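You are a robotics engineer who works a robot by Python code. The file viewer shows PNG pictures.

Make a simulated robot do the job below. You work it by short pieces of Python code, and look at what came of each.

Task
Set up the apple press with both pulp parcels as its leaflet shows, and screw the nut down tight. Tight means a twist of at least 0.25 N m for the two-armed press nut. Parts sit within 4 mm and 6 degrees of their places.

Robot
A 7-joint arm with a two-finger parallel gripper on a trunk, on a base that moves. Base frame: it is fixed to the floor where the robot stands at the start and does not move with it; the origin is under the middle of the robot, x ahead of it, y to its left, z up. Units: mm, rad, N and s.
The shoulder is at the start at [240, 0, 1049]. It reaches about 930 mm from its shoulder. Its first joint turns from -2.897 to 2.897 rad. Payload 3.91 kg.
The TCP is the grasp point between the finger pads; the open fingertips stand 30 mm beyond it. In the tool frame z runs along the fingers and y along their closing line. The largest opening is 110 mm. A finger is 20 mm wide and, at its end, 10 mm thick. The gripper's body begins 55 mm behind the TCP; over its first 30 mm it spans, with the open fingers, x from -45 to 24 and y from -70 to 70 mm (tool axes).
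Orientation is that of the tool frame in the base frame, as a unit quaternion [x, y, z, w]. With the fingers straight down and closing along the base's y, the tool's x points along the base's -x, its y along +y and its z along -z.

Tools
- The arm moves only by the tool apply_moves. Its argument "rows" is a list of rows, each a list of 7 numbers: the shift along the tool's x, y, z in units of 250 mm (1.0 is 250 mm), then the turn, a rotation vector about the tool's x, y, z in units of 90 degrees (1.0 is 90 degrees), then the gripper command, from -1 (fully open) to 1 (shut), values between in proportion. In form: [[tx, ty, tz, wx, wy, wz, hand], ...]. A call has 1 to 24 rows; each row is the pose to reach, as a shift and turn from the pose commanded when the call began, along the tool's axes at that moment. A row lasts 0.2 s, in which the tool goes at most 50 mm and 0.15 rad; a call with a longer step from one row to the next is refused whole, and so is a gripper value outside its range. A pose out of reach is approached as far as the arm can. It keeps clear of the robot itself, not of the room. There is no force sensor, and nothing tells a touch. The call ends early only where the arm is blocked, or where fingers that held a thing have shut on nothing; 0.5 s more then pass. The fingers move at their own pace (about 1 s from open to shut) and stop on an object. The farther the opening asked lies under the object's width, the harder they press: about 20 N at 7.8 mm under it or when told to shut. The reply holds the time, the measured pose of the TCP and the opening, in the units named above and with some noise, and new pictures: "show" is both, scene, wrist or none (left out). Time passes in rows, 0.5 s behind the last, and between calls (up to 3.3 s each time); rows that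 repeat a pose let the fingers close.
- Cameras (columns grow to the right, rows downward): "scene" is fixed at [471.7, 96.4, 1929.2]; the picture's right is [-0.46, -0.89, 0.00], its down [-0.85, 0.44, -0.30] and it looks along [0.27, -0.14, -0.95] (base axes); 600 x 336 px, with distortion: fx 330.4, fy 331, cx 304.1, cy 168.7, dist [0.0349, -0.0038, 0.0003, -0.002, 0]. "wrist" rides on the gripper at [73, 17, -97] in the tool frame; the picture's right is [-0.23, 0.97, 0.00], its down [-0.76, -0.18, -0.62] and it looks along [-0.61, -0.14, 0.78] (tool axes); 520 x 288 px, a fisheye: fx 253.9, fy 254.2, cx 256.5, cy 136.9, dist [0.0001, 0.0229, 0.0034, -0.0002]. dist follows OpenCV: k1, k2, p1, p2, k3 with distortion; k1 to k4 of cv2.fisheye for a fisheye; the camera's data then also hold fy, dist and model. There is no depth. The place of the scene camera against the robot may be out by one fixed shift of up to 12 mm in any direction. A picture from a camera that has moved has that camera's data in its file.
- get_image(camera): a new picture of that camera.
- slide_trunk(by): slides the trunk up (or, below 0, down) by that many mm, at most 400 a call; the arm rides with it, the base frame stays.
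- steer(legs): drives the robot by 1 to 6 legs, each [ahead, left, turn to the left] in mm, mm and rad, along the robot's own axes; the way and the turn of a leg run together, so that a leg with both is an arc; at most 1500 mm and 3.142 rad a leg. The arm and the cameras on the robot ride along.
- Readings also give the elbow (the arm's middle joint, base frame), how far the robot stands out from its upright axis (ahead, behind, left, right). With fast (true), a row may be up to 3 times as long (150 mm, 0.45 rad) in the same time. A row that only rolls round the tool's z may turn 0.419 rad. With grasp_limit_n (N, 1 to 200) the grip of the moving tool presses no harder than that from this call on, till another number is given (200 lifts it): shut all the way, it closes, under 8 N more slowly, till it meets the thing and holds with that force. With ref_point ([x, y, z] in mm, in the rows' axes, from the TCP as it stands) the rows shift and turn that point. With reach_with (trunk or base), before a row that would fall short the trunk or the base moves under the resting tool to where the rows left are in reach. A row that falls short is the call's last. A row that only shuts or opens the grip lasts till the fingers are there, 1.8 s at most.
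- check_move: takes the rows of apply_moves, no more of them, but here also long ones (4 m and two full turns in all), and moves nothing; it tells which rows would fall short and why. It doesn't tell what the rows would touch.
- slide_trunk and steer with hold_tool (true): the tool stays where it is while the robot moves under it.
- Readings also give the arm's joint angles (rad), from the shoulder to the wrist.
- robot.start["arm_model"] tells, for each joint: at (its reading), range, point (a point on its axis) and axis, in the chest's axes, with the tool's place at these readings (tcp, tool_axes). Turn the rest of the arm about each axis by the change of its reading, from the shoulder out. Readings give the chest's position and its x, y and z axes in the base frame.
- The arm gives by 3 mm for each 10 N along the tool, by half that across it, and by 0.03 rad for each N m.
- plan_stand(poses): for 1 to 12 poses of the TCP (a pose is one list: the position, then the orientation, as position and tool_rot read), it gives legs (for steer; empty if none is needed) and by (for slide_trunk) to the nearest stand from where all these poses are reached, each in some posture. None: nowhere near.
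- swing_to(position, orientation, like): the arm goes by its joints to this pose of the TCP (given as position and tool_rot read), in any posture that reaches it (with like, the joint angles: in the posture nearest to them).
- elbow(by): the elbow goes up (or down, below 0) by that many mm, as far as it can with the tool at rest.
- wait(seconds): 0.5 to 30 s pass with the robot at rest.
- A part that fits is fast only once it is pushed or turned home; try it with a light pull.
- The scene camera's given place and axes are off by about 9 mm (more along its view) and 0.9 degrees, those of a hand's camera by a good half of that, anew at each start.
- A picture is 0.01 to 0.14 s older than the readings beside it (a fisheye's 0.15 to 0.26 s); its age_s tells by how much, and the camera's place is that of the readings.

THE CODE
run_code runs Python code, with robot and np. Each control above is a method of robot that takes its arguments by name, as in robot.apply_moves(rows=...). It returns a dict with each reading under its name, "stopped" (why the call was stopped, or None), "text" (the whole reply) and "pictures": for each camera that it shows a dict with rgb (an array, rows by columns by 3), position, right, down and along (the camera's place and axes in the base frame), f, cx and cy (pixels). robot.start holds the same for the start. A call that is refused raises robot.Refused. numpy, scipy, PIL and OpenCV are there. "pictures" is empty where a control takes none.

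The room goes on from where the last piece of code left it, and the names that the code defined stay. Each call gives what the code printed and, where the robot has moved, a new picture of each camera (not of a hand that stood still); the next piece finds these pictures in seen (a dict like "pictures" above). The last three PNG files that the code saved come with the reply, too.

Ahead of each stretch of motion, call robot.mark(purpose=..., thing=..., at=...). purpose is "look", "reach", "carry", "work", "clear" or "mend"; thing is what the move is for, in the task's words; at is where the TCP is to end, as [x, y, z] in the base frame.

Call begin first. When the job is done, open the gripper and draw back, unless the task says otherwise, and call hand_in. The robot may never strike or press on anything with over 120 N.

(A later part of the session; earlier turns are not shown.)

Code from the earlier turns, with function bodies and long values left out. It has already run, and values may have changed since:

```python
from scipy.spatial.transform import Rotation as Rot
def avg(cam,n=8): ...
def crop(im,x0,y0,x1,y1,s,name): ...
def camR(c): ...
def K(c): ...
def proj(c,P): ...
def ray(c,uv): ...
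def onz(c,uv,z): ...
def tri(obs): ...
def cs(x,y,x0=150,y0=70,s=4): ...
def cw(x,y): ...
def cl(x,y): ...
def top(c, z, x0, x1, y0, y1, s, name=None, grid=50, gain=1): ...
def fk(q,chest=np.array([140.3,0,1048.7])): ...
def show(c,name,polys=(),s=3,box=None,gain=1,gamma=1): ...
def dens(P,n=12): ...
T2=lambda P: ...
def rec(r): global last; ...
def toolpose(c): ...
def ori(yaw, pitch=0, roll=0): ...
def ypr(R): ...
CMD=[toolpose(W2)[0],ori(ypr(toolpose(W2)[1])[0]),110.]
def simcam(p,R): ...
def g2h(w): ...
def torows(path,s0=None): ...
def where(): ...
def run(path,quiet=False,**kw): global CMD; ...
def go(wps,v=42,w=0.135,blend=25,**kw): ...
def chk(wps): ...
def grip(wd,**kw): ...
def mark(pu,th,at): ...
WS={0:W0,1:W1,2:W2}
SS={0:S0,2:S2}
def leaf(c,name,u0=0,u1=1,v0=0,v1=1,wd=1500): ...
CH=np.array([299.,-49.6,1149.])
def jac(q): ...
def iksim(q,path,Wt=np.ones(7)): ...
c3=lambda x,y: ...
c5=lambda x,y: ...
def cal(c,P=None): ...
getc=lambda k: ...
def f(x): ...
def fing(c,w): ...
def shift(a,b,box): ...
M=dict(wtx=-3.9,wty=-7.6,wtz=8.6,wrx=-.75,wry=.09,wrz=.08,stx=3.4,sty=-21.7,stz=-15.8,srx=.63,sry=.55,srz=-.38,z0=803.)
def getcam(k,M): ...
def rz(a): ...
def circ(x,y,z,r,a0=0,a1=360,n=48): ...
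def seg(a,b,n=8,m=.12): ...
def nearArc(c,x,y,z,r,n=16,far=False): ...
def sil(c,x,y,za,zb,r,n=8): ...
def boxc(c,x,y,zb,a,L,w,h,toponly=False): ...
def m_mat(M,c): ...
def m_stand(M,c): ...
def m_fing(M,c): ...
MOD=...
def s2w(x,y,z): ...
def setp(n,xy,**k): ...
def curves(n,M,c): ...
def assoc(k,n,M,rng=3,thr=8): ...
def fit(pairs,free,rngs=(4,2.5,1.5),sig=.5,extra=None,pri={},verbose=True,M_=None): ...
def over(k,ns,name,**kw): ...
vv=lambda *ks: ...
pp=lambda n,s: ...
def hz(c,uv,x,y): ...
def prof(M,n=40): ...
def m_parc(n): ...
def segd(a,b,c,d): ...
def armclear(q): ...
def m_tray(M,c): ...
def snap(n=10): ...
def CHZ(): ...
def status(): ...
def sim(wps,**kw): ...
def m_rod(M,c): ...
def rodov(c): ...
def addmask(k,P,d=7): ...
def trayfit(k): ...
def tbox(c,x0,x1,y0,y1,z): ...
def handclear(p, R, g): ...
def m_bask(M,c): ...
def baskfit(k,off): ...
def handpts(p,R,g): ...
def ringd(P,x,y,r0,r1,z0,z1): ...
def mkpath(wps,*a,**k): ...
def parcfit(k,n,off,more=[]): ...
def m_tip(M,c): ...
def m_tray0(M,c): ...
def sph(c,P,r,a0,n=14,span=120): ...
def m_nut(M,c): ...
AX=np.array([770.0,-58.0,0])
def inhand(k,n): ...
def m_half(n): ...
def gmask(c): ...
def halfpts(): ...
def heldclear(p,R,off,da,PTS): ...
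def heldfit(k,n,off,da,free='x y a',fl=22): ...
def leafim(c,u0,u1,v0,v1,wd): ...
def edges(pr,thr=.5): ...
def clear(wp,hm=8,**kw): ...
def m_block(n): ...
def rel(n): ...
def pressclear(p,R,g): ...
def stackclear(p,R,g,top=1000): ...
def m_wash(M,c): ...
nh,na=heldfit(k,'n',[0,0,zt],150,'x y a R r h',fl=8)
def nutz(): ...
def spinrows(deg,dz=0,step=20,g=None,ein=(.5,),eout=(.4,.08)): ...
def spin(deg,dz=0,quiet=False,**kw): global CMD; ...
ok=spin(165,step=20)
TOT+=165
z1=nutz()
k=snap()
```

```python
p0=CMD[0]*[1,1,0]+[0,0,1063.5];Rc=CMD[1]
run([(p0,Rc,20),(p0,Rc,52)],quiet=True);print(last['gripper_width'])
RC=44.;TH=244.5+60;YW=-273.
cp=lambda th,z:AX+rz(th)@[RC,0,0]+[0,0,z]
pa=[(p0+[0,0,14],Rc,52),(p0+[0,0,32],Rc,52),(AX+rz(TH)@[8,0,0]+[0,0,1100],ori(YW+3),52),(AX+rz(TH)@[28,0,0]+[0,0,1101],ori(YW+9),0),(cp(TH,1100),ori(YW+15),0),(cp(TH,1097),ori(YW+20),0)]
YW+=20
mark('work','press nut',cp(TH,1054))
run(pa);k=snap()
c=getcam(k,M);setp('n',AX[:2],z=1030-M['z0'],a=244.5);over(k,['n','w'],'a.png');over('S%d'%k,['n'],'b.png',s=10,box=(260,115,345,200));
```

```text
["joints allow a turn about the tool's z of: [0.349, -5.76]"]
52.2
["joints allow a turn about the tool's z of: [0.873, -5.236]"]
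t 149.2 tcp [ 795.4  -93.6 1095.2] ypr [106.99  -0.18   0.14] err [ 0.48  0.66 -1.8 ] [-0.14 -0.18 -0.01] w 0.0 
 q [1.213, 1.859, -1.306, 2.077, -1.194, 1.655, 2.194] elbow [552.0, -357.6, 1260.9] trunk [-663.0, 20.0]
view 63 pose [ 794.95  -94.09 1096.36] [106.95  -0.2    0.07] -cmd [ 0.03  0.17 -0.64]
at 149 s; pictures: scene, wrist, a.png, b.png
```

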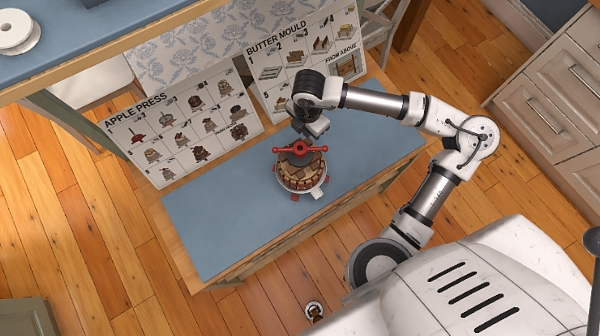

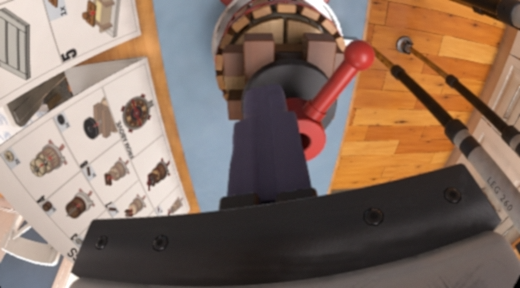

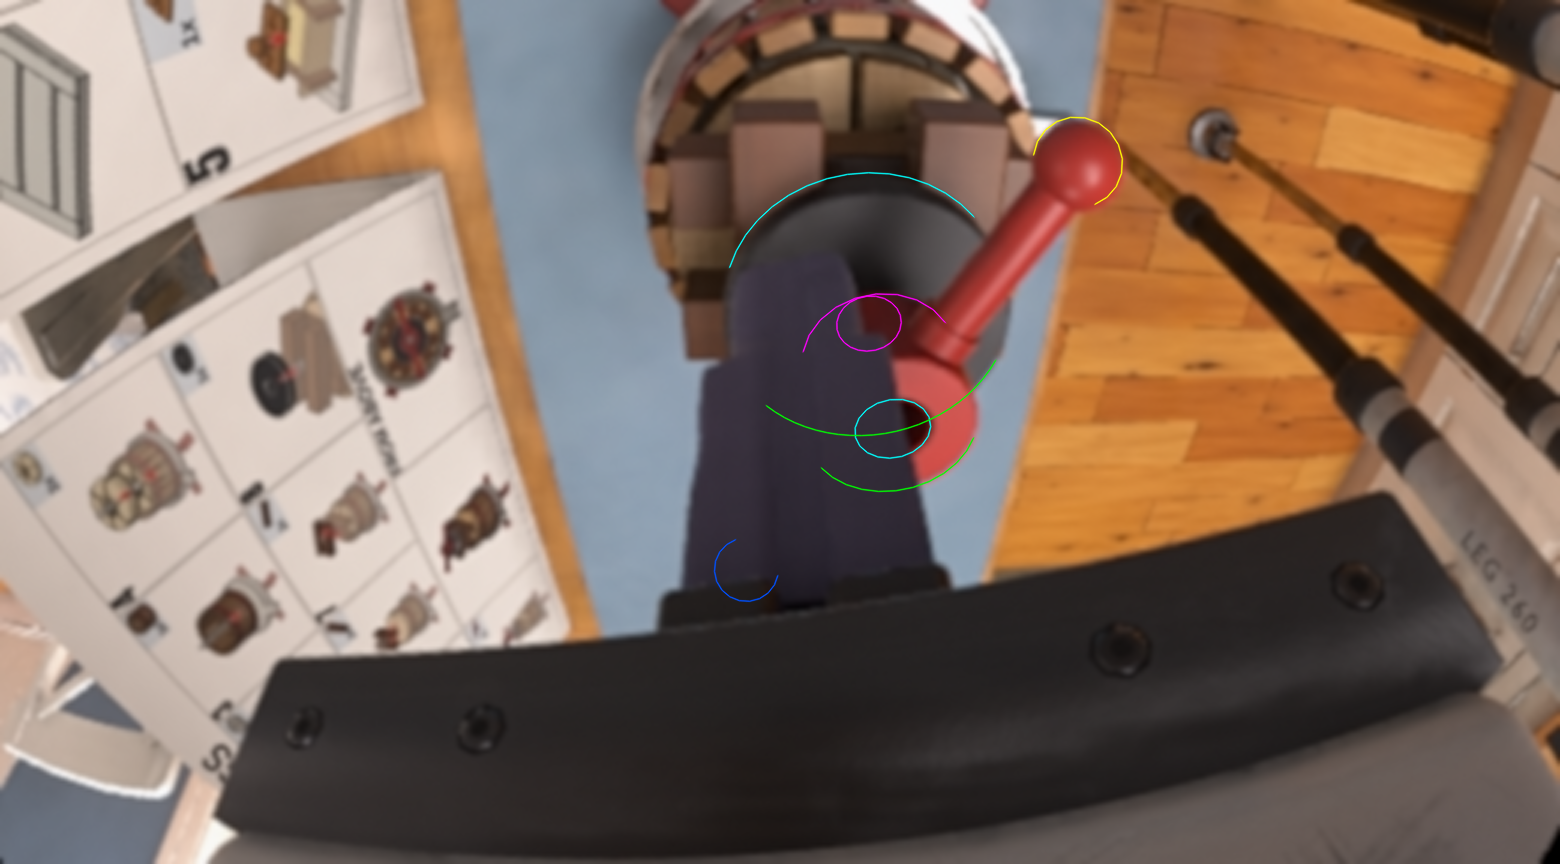

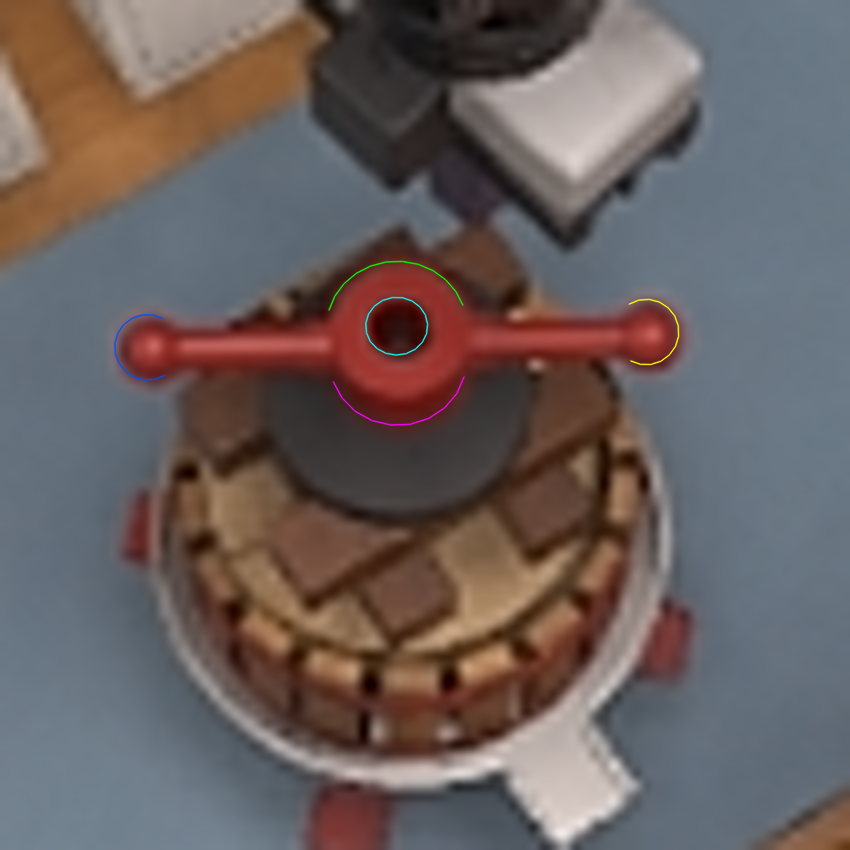

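```python
def crank(deg,z0,z1,dyaw,step=28,ein=(.5,),eout=(.5,.12),pre=[]):
    global TH,YW
    n=max(0,int(np.ceil(deg/step-sum(ein)-sum(eout))));s=np.cumsum(list(ein)+[1]*n+list(eout));s=s/s[-1]
    pa=pre+[(cp(TH-deg*t,z0+(z1-z0)*t),ori(YW+dyaw*t),0) for t in s]
    assert len(pa)<=24,len(pa)
    t=robot.check_move(rows=torows(pa))['text'];assert t.startswith('every'),t
    TH-=deg;YW+=dyaw;return run(pa)
def nutlook(zg,ag):
    k=snap();setp('n',AX[:2],z=zg-M['z0'],a=ag)
    fit({k:['n']},pp('n','a z'),rngs=(10,6,3,1.5));print('nut bottom',round(M['n_z']+M['z0'],1),'angle',round(M['n_a'],1),'finger',TH)
    over(k,['n','w'],'a.png');over('S%d'%k,['n','stand','bA','bB','bC','bD'],'b.png',s=10,box=(260,115,345,210));return k
crank(420,1056,1053,85,ein=(.5,.6,.8),pre=[(cp(TH,1080),CMD[1],0),(cp(TH,1060),CMD[1],0)])
k=nutlook(1026,TH-23)
```

```text
["joints allow a turn about the tool's z of: [2.269, -3.84]"]
t 153.5 tcp [ 749.9  -98.3 1051.1] ypr [-168.18   -0.02    0.23] err [-1.16 -0.59 -1.9 ] [ 0.23  0.02 -0.18] w 0.0 
 q [1.288, 1.705, -1.306, 2.257, -1.295, 1.684, 0.796] elbow [528.2, -379.7, 1205.2] trunk [-663.0, 20.0]
view 64 pose [ 750.93  -98.3  1051.79] [-168.15   -0.02    0.24] -cmd [-0.13 -0.59 -1.21]
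n_a=-139.09±0.19 n_z=217.96±0.12
64/n:32,0.87
nut bottom 1028.9 angle -139.1 finger -115.5
at 154 s; pictures: scene, wrist, a.png, b.png
```

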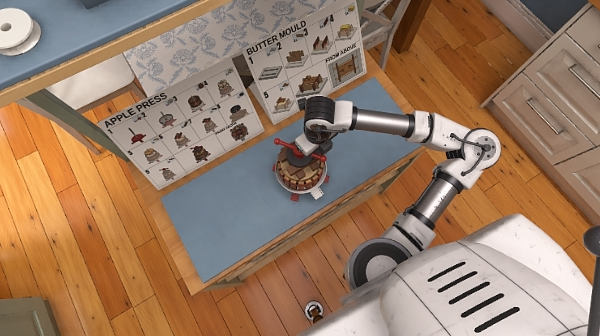

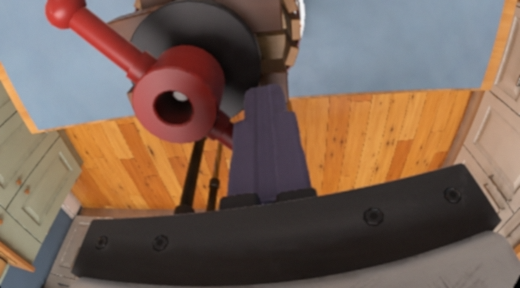

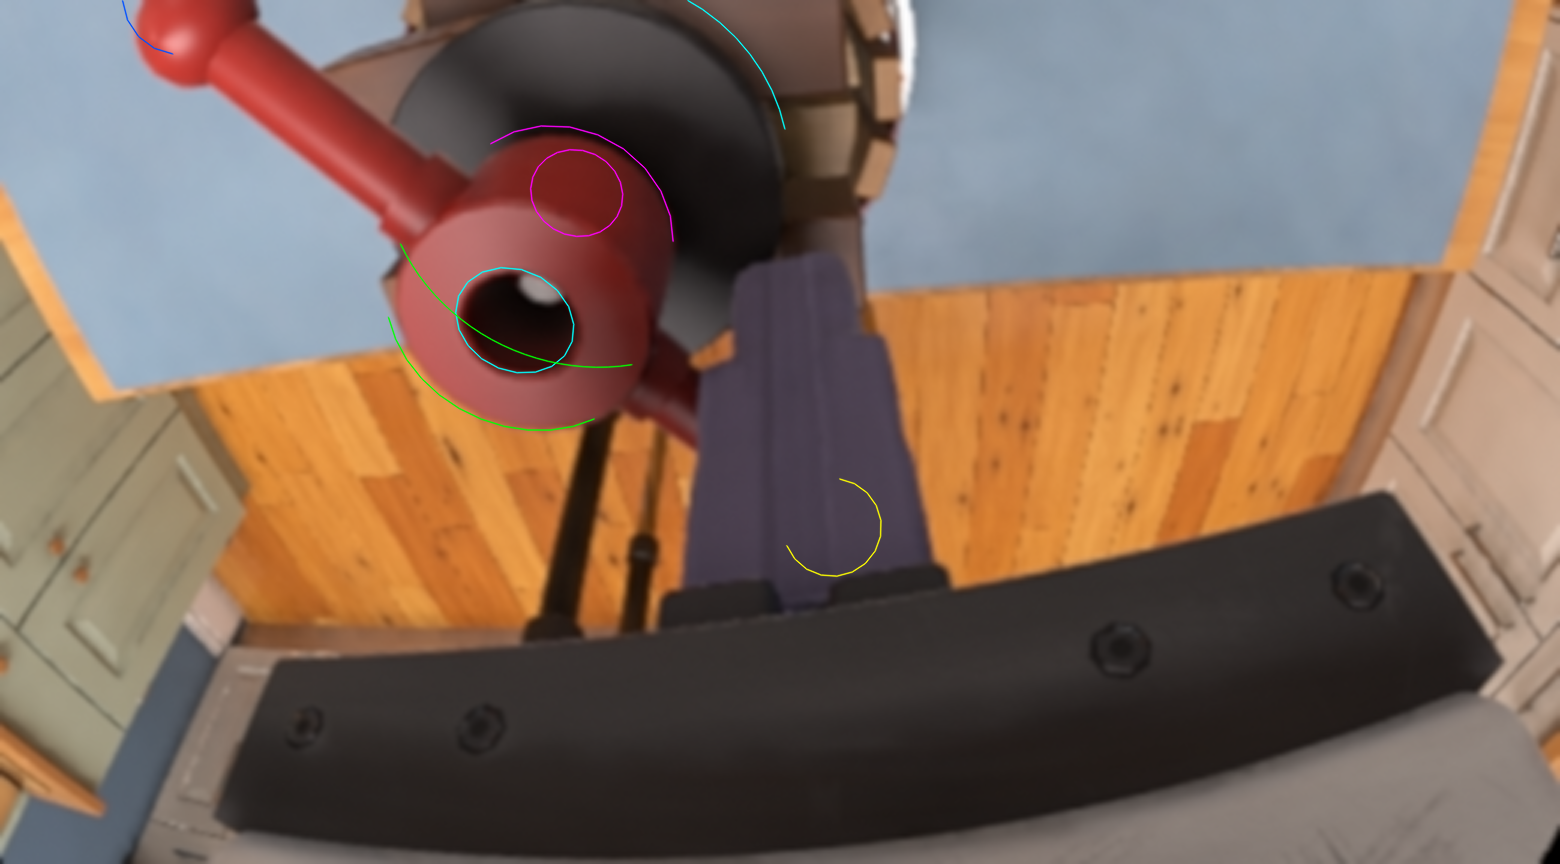

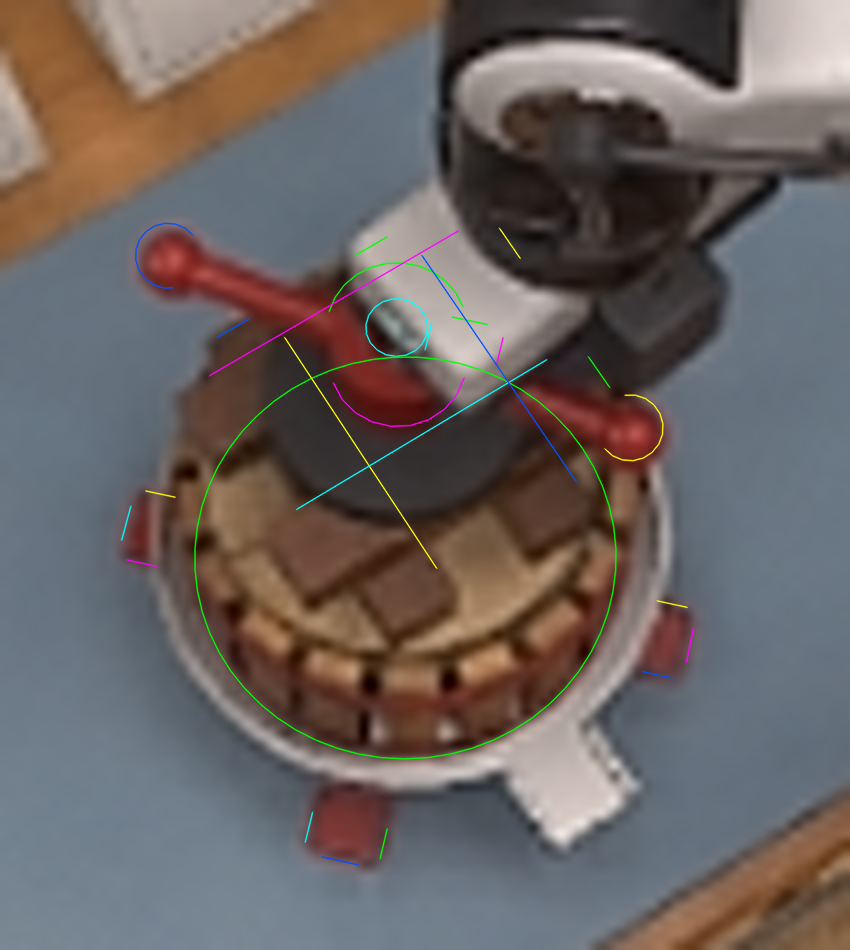

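```python
MOD['nb']=lambda M,c:m_nut(M,c)[3:]
MOD['nh']=lambda M,c:m_nut(M,c)+[circ(M['n_x'],M['n_y'],M['z0']+M['n_z']+M['n_h'],M['n_R'],n=40)]
def nutmeas(k,zg,ag):
    setp('n',AX[:2],z=zg-M['z0'],a=ag);fit({'S%d'%k:['nb']},pp('n','a z'),rngs=(3,2,1.5),verbose=False);zs=M['n_z']+M['z0'];as_=M['n_a']
    M['n_z']=zg-M['z0'];fit({k:['nh']},pp('n','x y'),rngs=(6,4),verbose=False);fit({k:['nh']},pp('n','x y z a'),rngs=(4,2,1.5),verbose=False)
    print(k,'scene z',round(zs,1),'a',round(as_,1),'| wrist',round(M['n_x'],1),round(M['n_y'],1),round(M['n_z']+M['z0'],1),round(M['n_a'],1))
nutmeas(63,1030,244.5);nutmeas(64,1026,-139)
over(64,['nh','tip'],'a.png',s=5,box=(30,0,290,170));
```

```text
63 scene z 1026.9 a 244.3 | wrist 769.6 -57.2 1028.9 244.1
64 scene z 1022.4 a -139.4 | wrist 767.5 -57.5 1025.9 -140.0
at 154 s; pictures: a.png
```

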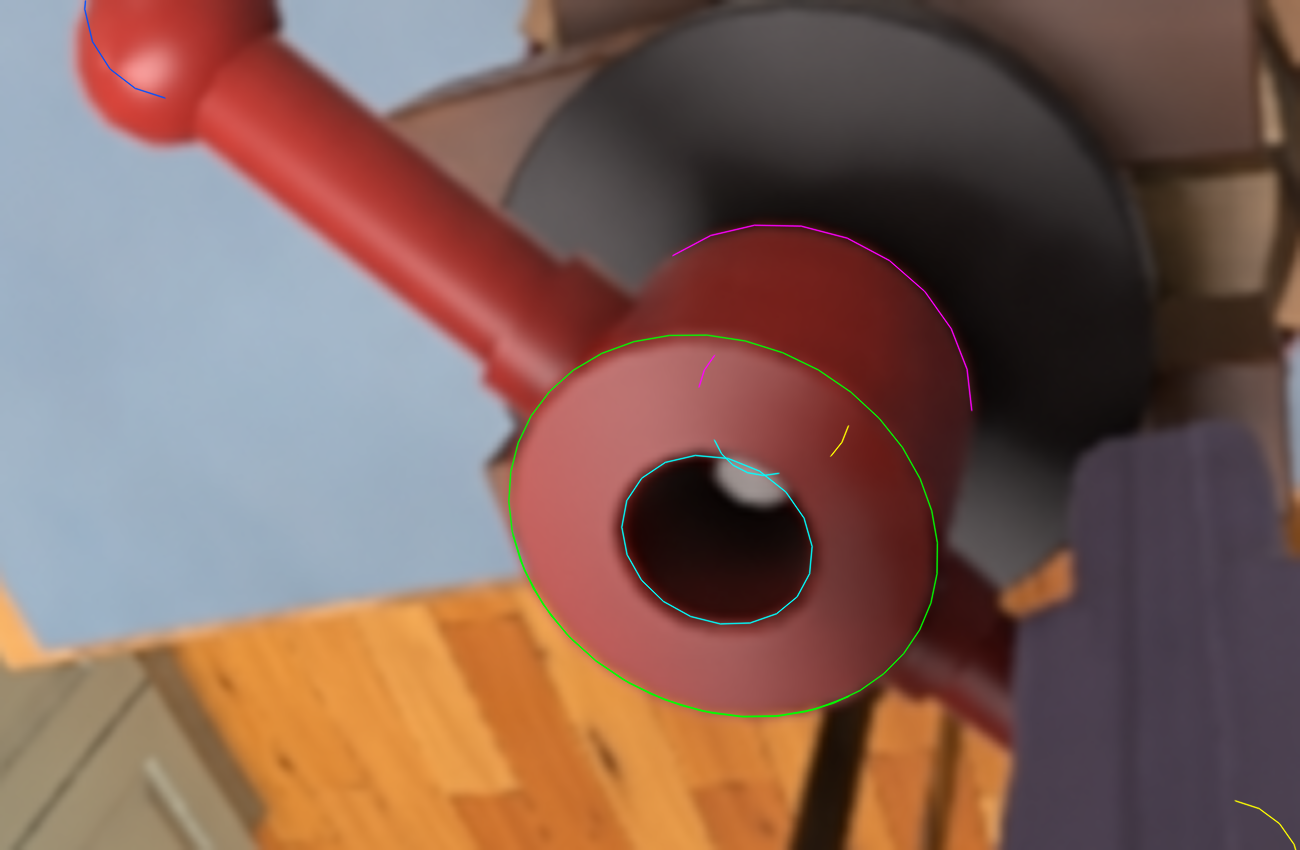

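```python
ok=crank(560,1053,1050,80,eout=(.6,))
if ok: ok=crank(540,1050,1049,75)
k=snap();nutmeas(k,1013.5,TH-23.5);over(k,['nh','w','tip'],'a.png');over('S%d'%k,['n','stand','bA','bB','bC','bD'],'b.png',s=10,box=(260,115,345,210));print(TH,YW)
```

```text
["joints allow a turn about the tool's z of: [3.665, -2.443]"]
t 158.2 tcp [ 801.3  -26.3 1048.4] ypr [-87.89   0.17  -0.16] err [-0.08  0.86 -1.6 ] [-0.16 -0.16  0.11] w 0.0 
 q [1.011, 1.689, -1.339, 2.112, -1.351, 1.707, -0.476] elbow [617.3, -334.8, 1199.3] trunk [-663.0, 20.0]
["joints allow a turn about the tool's z of: [2.094, -1.222]"]
t 162.9 tcp [ 738.8  -89.  1049.9] ypr [-13.1   -0.24  -0.09] err [ 0.18 -0.16  0.9 ] [ 0.14  0.21 -0.1 ] w 0.0 
 q [1.292, 1.723, -1.309, 2.297, -1.279, 1.663, -1.873] elbow [529.9, -380.2, 1211.1] trunk [-663.0, 20.0]
view 65 pose [ 739.75  -89.76 1049.41] [-13.15  -0.2   -0.07] -cmd [ 1.14 -0.92  0.41]
65 scene z 1009.7 a -1239.3 | wrist 769.1 -57.3 1013.1 -1237.5
-1215.5 -13.0
at 163 s; pictures: scene, wrist, a.png, b.png
```

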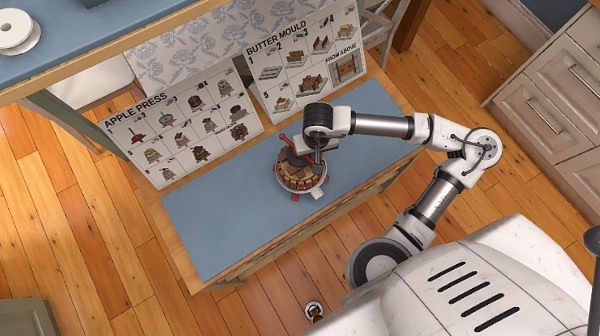

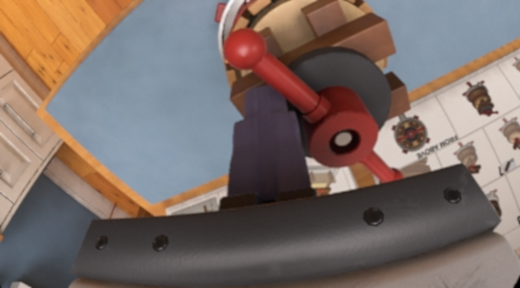

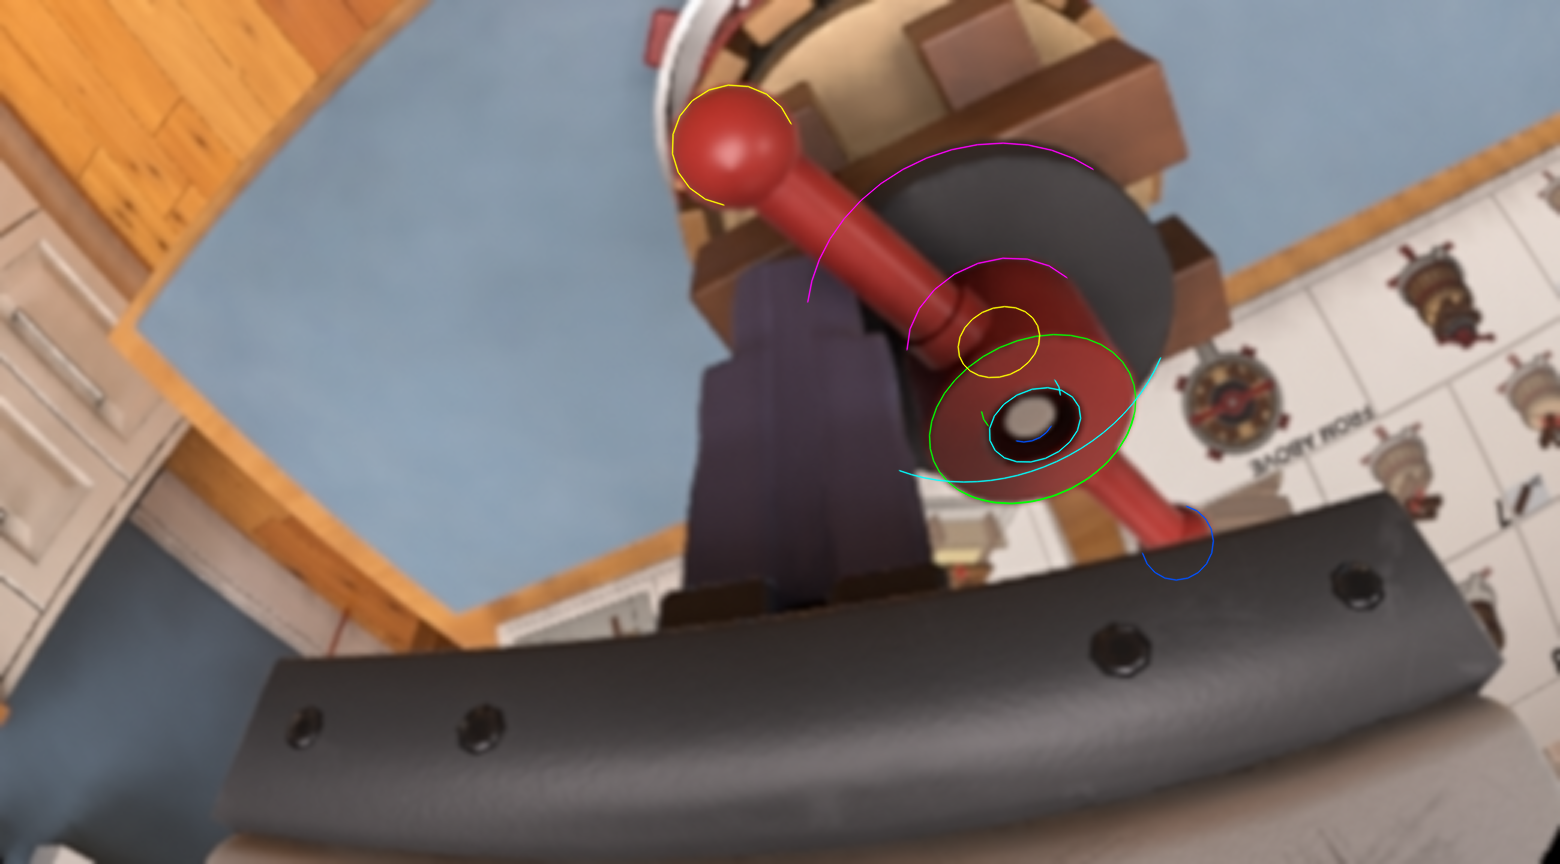

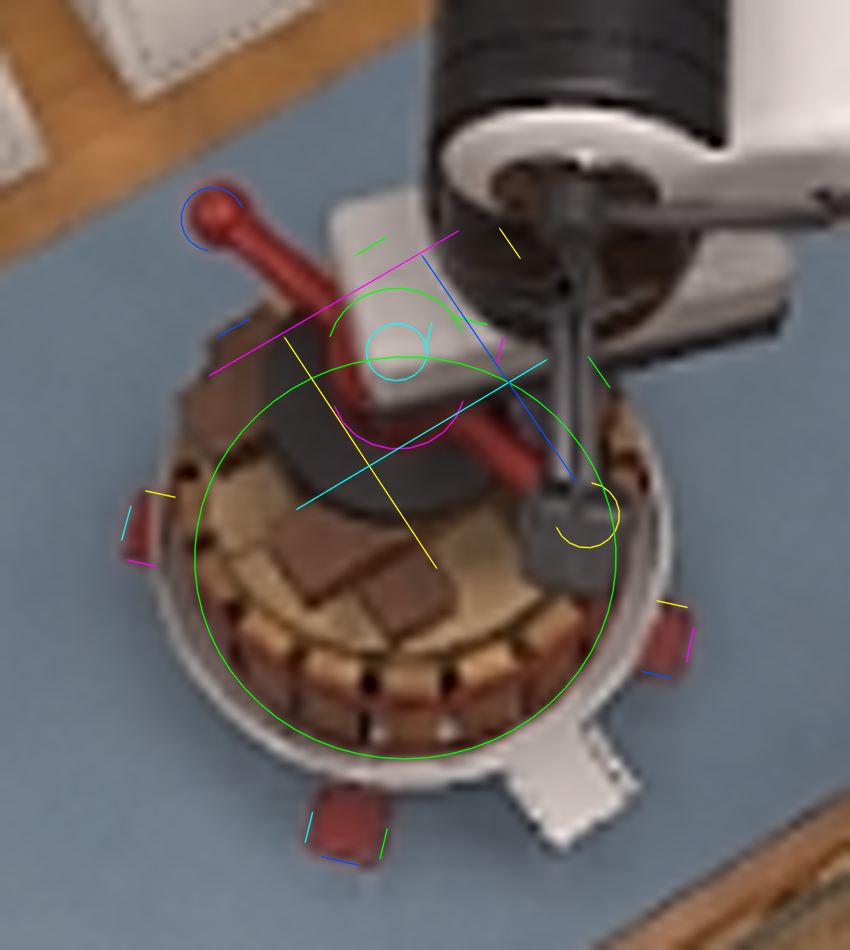

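```python
Rt=ori(44);pt_=AX+[-.3,0,1048.3]
mark('reach','press nut',pt_)
pa=[(cp(TH+8,1062),ori(-10),0),(cp(TH+10,1082),ori(-2.5),0)]+mkpath([(AX+[0,0,1084],ori(28),54),(AX+[0,0,1074],Rt,54),(pt_,Rt,54,18)],start=[cp(TH+10,1082),ori(-2.5),54],ein=(),blend=8,eout=(.5,.12,.01))
for p,R,g in pa:print(np.round(p-AX),round(ypr(R)[0]),g)
run(pa);k=snap();nutmeas(k,1013.3,21.5);inhand(k,'n');over(k,['nh','w','tip'],'a.png');
```

```text
[ -27.  -35. 1062.] -10 0
[ -26.  -36. 1082.] -2 0
[ -19.  -27. 1082.] 5 54
[ -13.  -18. 1083.] 13 54
[  -7.   -9. 1083.] 20 54
[  -1.   -2. 1083.] 28 54
[   0.    0. 1079.] 35 54
[  -0.    0. 1074.] 43 54
[  -0.    0. 1059.] 44 54
[  -0.    0. 1051.] 44 54
[  -0.    0. 1048.] 44 54
[  -0.    0. 1048.] 44 54
["joints allow a turn about the tool's z of: [3.316, -0.175]"]
t 165.7 tcp [ 770.  -58. 1049.] ypr [44.16 -0.15  0.06] err [0.3 0.  0.7] [-0.15  0.06  0.16] w 54.5 
 q [1.138, 1.674, -1.311, 2.213, -1.332, 1.716, -2.806] elbow [577.4, -358.7, 1194.6] trunk [-663.0, 20.0]
view 66 pose [ 770.12  -57.83 1048.66] [44.16 -0.11  0.1 ] -cmd [0.42 0.17 0.36]
66 scene z 1010.5 a 20.8 | wrist 769.7 -58.8 1013.8 20.9
n in tool [ 0.89 -0.33 34.88] rel angle -23.31
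at 166 s; pictures: scene, wrist, a.png
```

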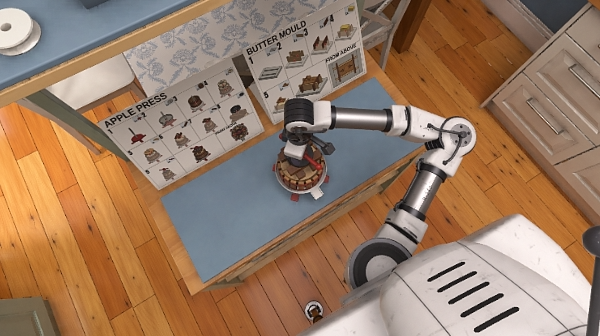

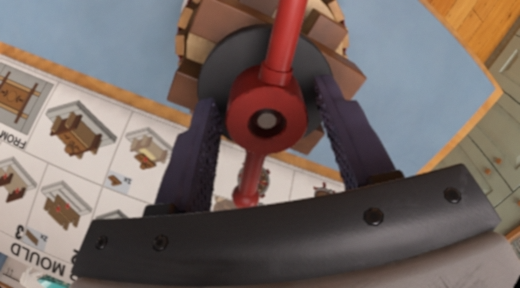

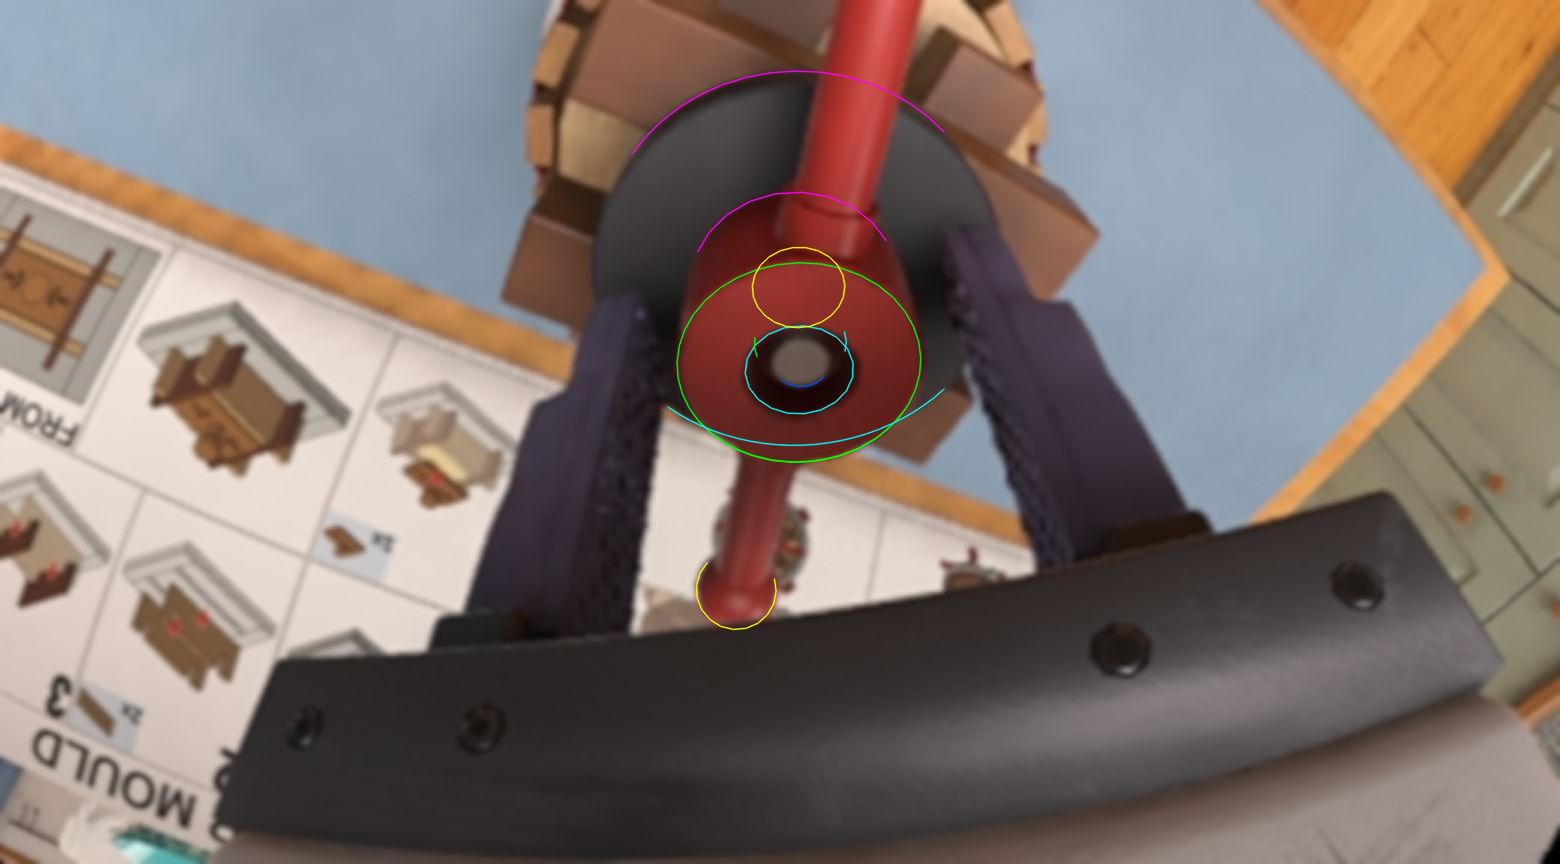

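```python
mark('work','press nut',AX+[0,0,1046])
grip(20,quiet=True);print(last['gripper_width'])
SREF=SS[63]['rgbf']
def lag():
    Rs_=[Rot.from_quat(last['tool_rot']).as_matrix(),where()[1],fk(last['joint angles'],CH)[1]]
    return np.array([np.degrees(Rot.from_matrix(R@CMD[1].T).as_rotvec()[2]) for R in Rs_])
def pressmoved():
    s=avg('scene',1)['rgbf'];return shift(SREF,s,(305,186,330,204))[0]
T2_=0;HIST=[]
def tstep(d,step=8):
    global T2_
    ok=spin(d,dz=d/90,quiet=True,step=step,eout=(.5,));T2_+=d;L=lag();m=pressmoved()
    HIST.append((T2_,L.mean()));print(T2_,'lag',L,'Nm',round(L.mean()/1.72,2),'w',last['gripper_width'],'dz',round(last['position'][2]-CMD[0][2],1),'z',last['position'][2],'spout px',m)
    return ok and L.mean()<.45 and abs(last['gripper_width']-36.9)<.7 and np.abs(m).max()<.5
print(lag())
cont=tstep(90)
while cont and T2_<300: cont=tstep(20)
k=snap();nutmeas(k,1013.5-T2_/90,21.5-T2_);inhand(k,'n');over(k,['nh','w','tip'],'a.png');over('S%d'%k,['n','stand','bA','bB','bC','bD'],'b.png',s=10,box=(260,115,345,210));
```

```text
["joints allow a turn about the tool's z of: [3.316, -0.175]"]
37.1
[0.16 0.18 0.12]
["joints allow a turn about the tool's z of: [1.745, -1.745]"] None
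90 lag [0.46 0.38 0.33] Nm 0.23 w 40.0 dz -1.6 z 1045.7 spout px [-0.24  0.11]
view 67 pose [ 769.44  -57.28 1046.6 ] [-45.61  -0.24  -0.01] -cmd [-0.26  0.72 -0.7 ]
67 scene z 1004.3 a -70.7 | wrist 769.8 -57.3 1012.9 -70.7
n in tool [-0.41  0.28 33.67] rel angle -25.1
at 169 s; pictures: scene, wrist, a.png, b.png
```

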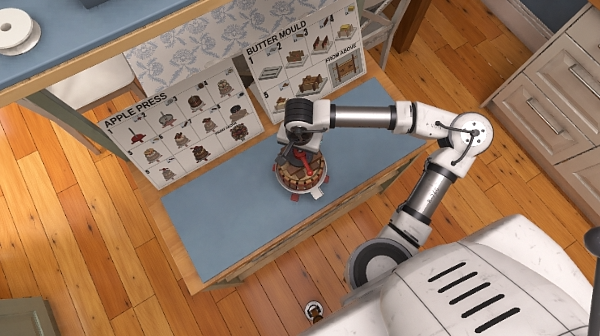

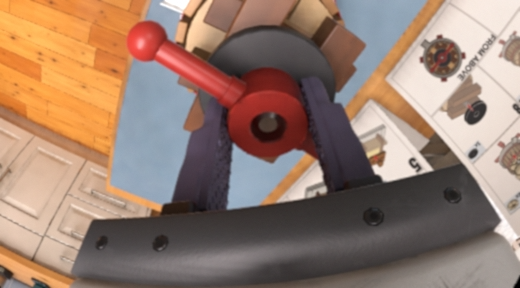

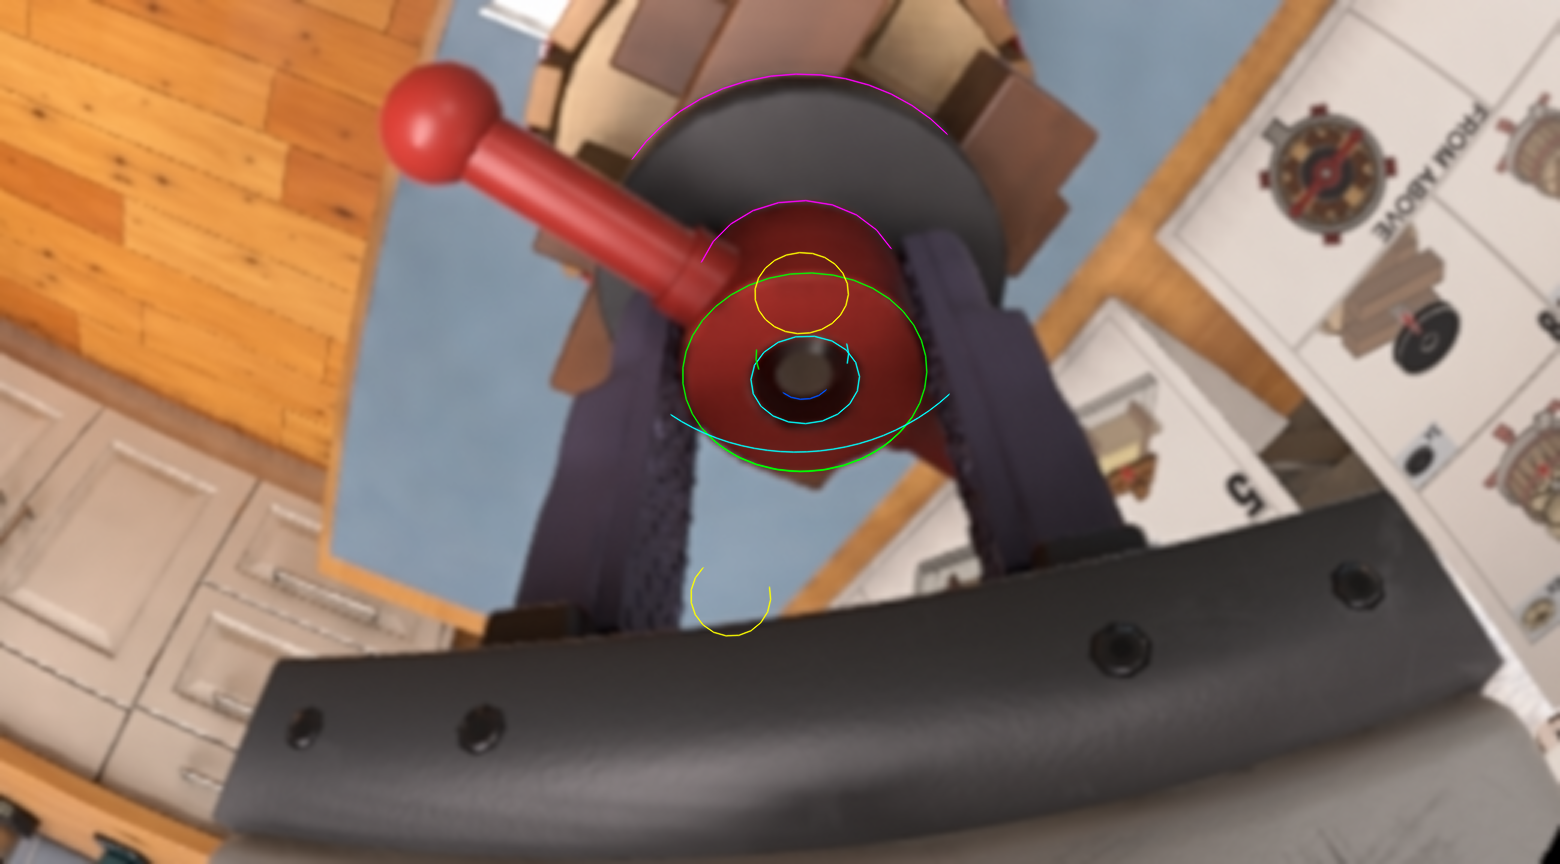

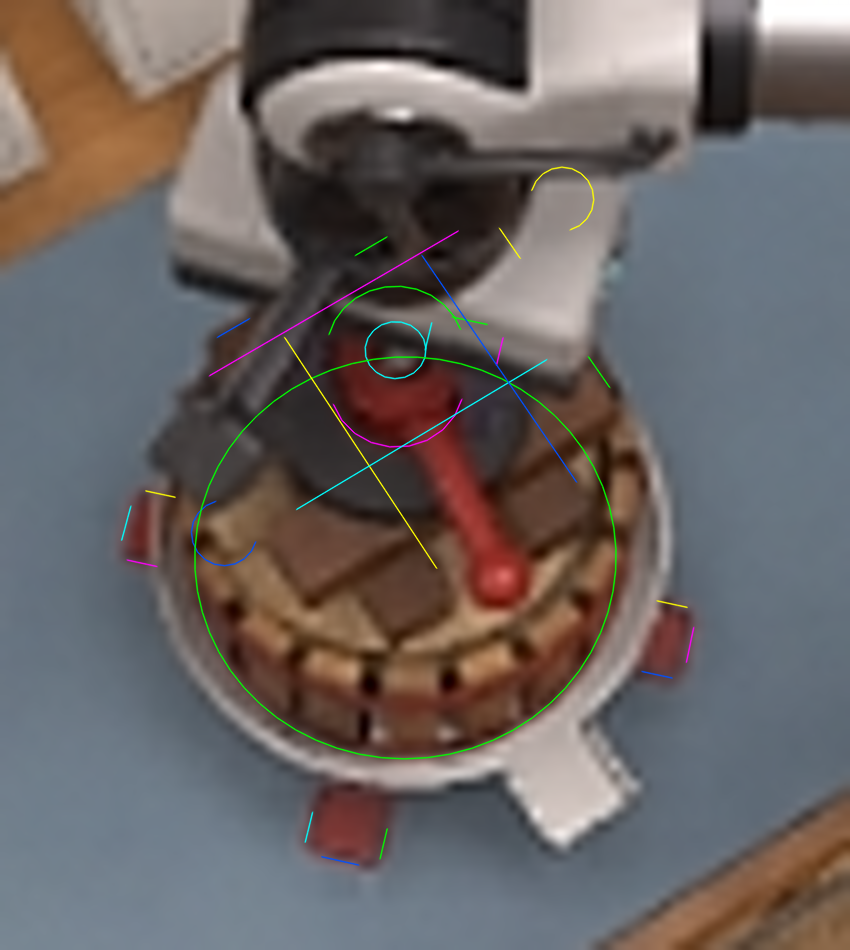

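```python
import inspect
print(CMD[0], ypr(CMD[1]), CMD[2])
print({k:v for k,v in last.items() if k not in ('pictures','text')})
im=robot.get_image(camera='wrist')
from PIL import Image
Image.fromarray(im['pictures']['wrist']['rgb']).resize((1560,864),Image.LANCZOS).save('a.png')
print({k:v for k,v in im.items() if k not in ('pictures','text')})
print(lag())
```

```text
[ 769.7  -58.  1047.3] [-46.  -0.  -0.] 20
{'stopped': None, 'clock': 169.5, 'position': [768.8, -56.3, 1045.7], 'tool_rot': [0.387, 0.922, 0.001, -0.002], 'gripper_width': 40.0, 'joint angles': [1.18, 1.847, -1.4, 2.213, -1.244, 1.538, -1.293], 'elbow': [562.4, -353.2, 1250.9], "joints allow a turn about the tool's z of": [1.745, -1.745], 'trunk travel left (down, up)': [-663.0, 20.0], 'robot x, y, heading': [160.3, -49.5, 0.003], 'stands out': [668.0, 340.0, 340.0, 376.0], 'chest position': [299.1, -49.1, 1147.4], 'chest axes': [[1.0, 0.0009, 0.0004], [-0.0009, 1.0, 0.0], [-0.0004, 0.0, 1.0]]}
{'stopped': None, 'taken': ''}
[0.46 0.38 0.33]
at 169 s; pictures: a.png
```

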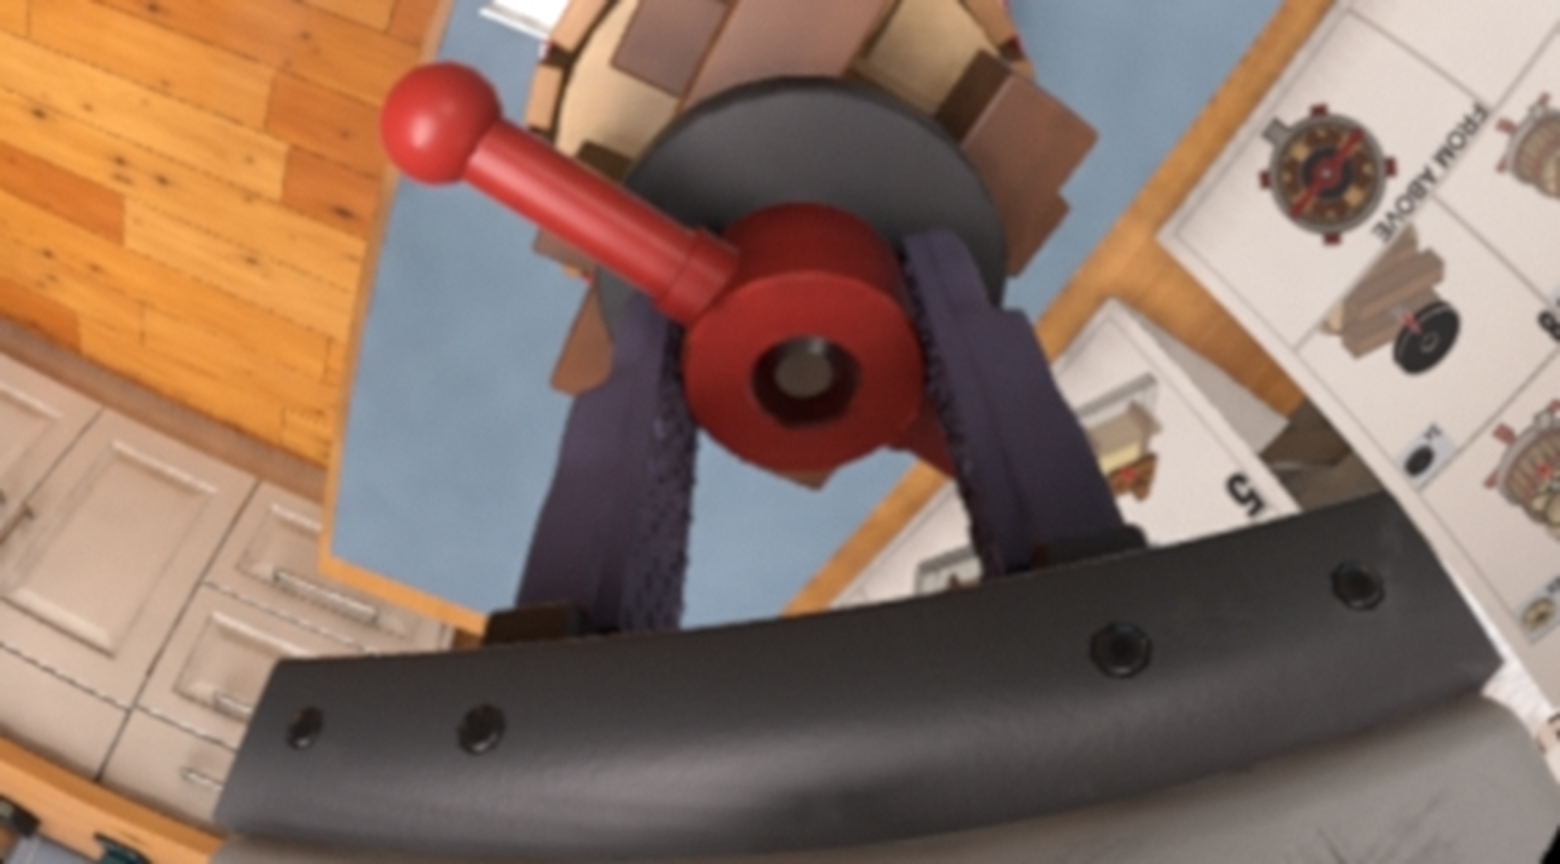

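```python
W0=avg('wrist',6)
mark('work','press nut',CMD[0])
print(spinrows(4,0.04,step=3,eout=(.5,)))
tstep(4,step=3)
W1=avg('wrist',6)
a=np.concatenate([W0['rgbf'][0:220,100:420],W1['rgbf'][0:220,100:420]],1)
Image.fromarray(np.clip(a,0,255).astype(np.uint8)).resize((1920,660),Image.LANCZOS).save('a.png')
```

```text
[[0, 0, 4e-05, 0, 0, 0.011111111111111112, 0.6363636363636364], [0, 0, 0.00011999999999999999, 0, 0, 0.03333333333333333, 0.6363636363636364], [0, 0, 0.00016, 0, 0, 0.044444444444444446, 0.6363636363636364]]
["joints allow a turn about the tool's z of: [1.745, -1.745]"] None
94 lag [0.56 0.74 0.63] Nm 0.38 w 40.0 dz -1.6 z 1045.7 spout px [-0.19  0.07]
at 170 s; pictures: scene, wrist, a.png
```

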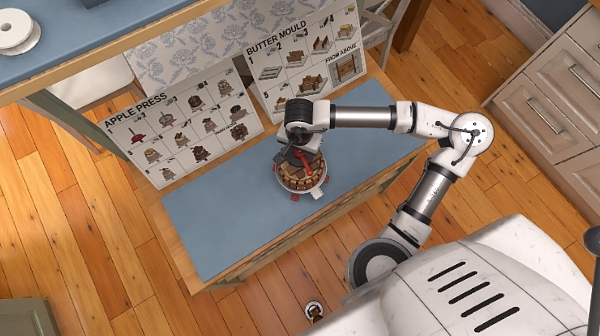

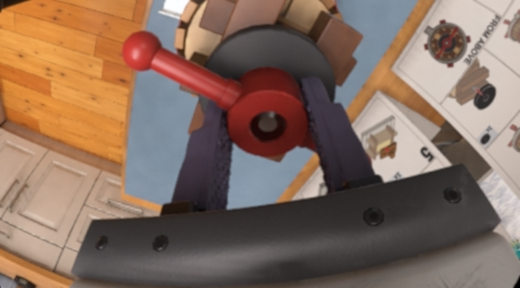

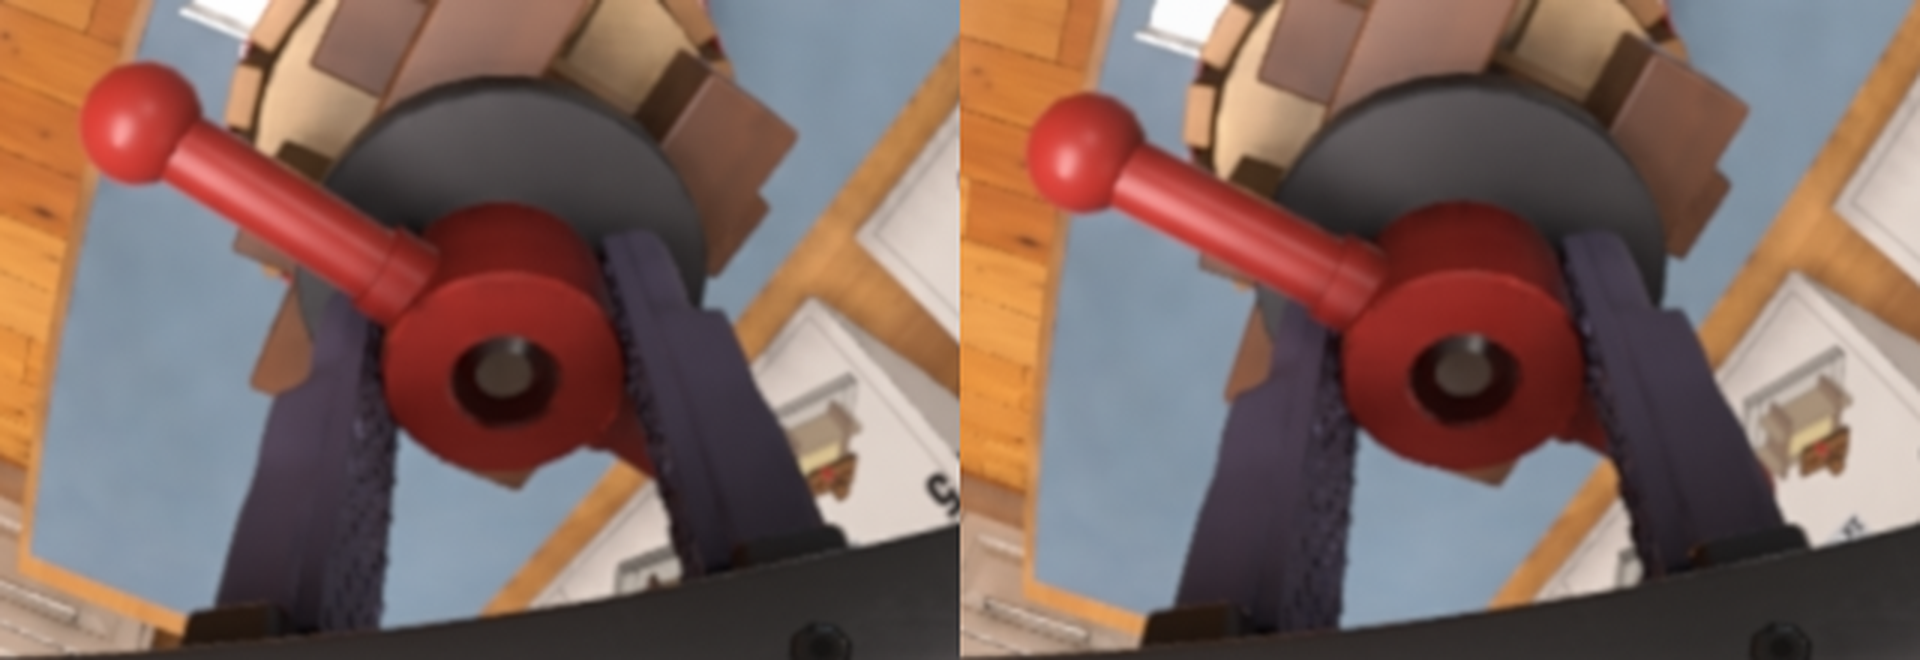

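```python
tstep(4,step=3)
W2=avg('wrist',6)
a=np.concatenate([W1['rgbf'][0:220,100:420],W2['rgbf'][0:220,100:420]],1)
Image.fromarray(np.clip(a,0,255).astype(np.uint8)).resize((1920,660),Image.LANCZOS).save('a.png')
status()
```

```text
["joints allow a turn about the tool's z of: [1.571, -1.92]"] None
98 lag [0.51 0.46 0.49] Nm 0.28 w 39.9 dz -1.3 z 1045.9 spout px [-0.15  0.09]
t 171.1 tcp [ 768.7  -56.1 1045.9] ypr [-53.49  -0.1    0.05] err [-1.    1.9  -1.31] [0.05 0.1  0.51] w 39.9 
 q [1.183, 1.866, -1.405, 2.215, -1.237, 1.522, -1.159] elbow [562.3, -353.4, 1259.4] trunk [-663.0, 20.0]
at 171 s; pictures: scene, wrist, a.png
```

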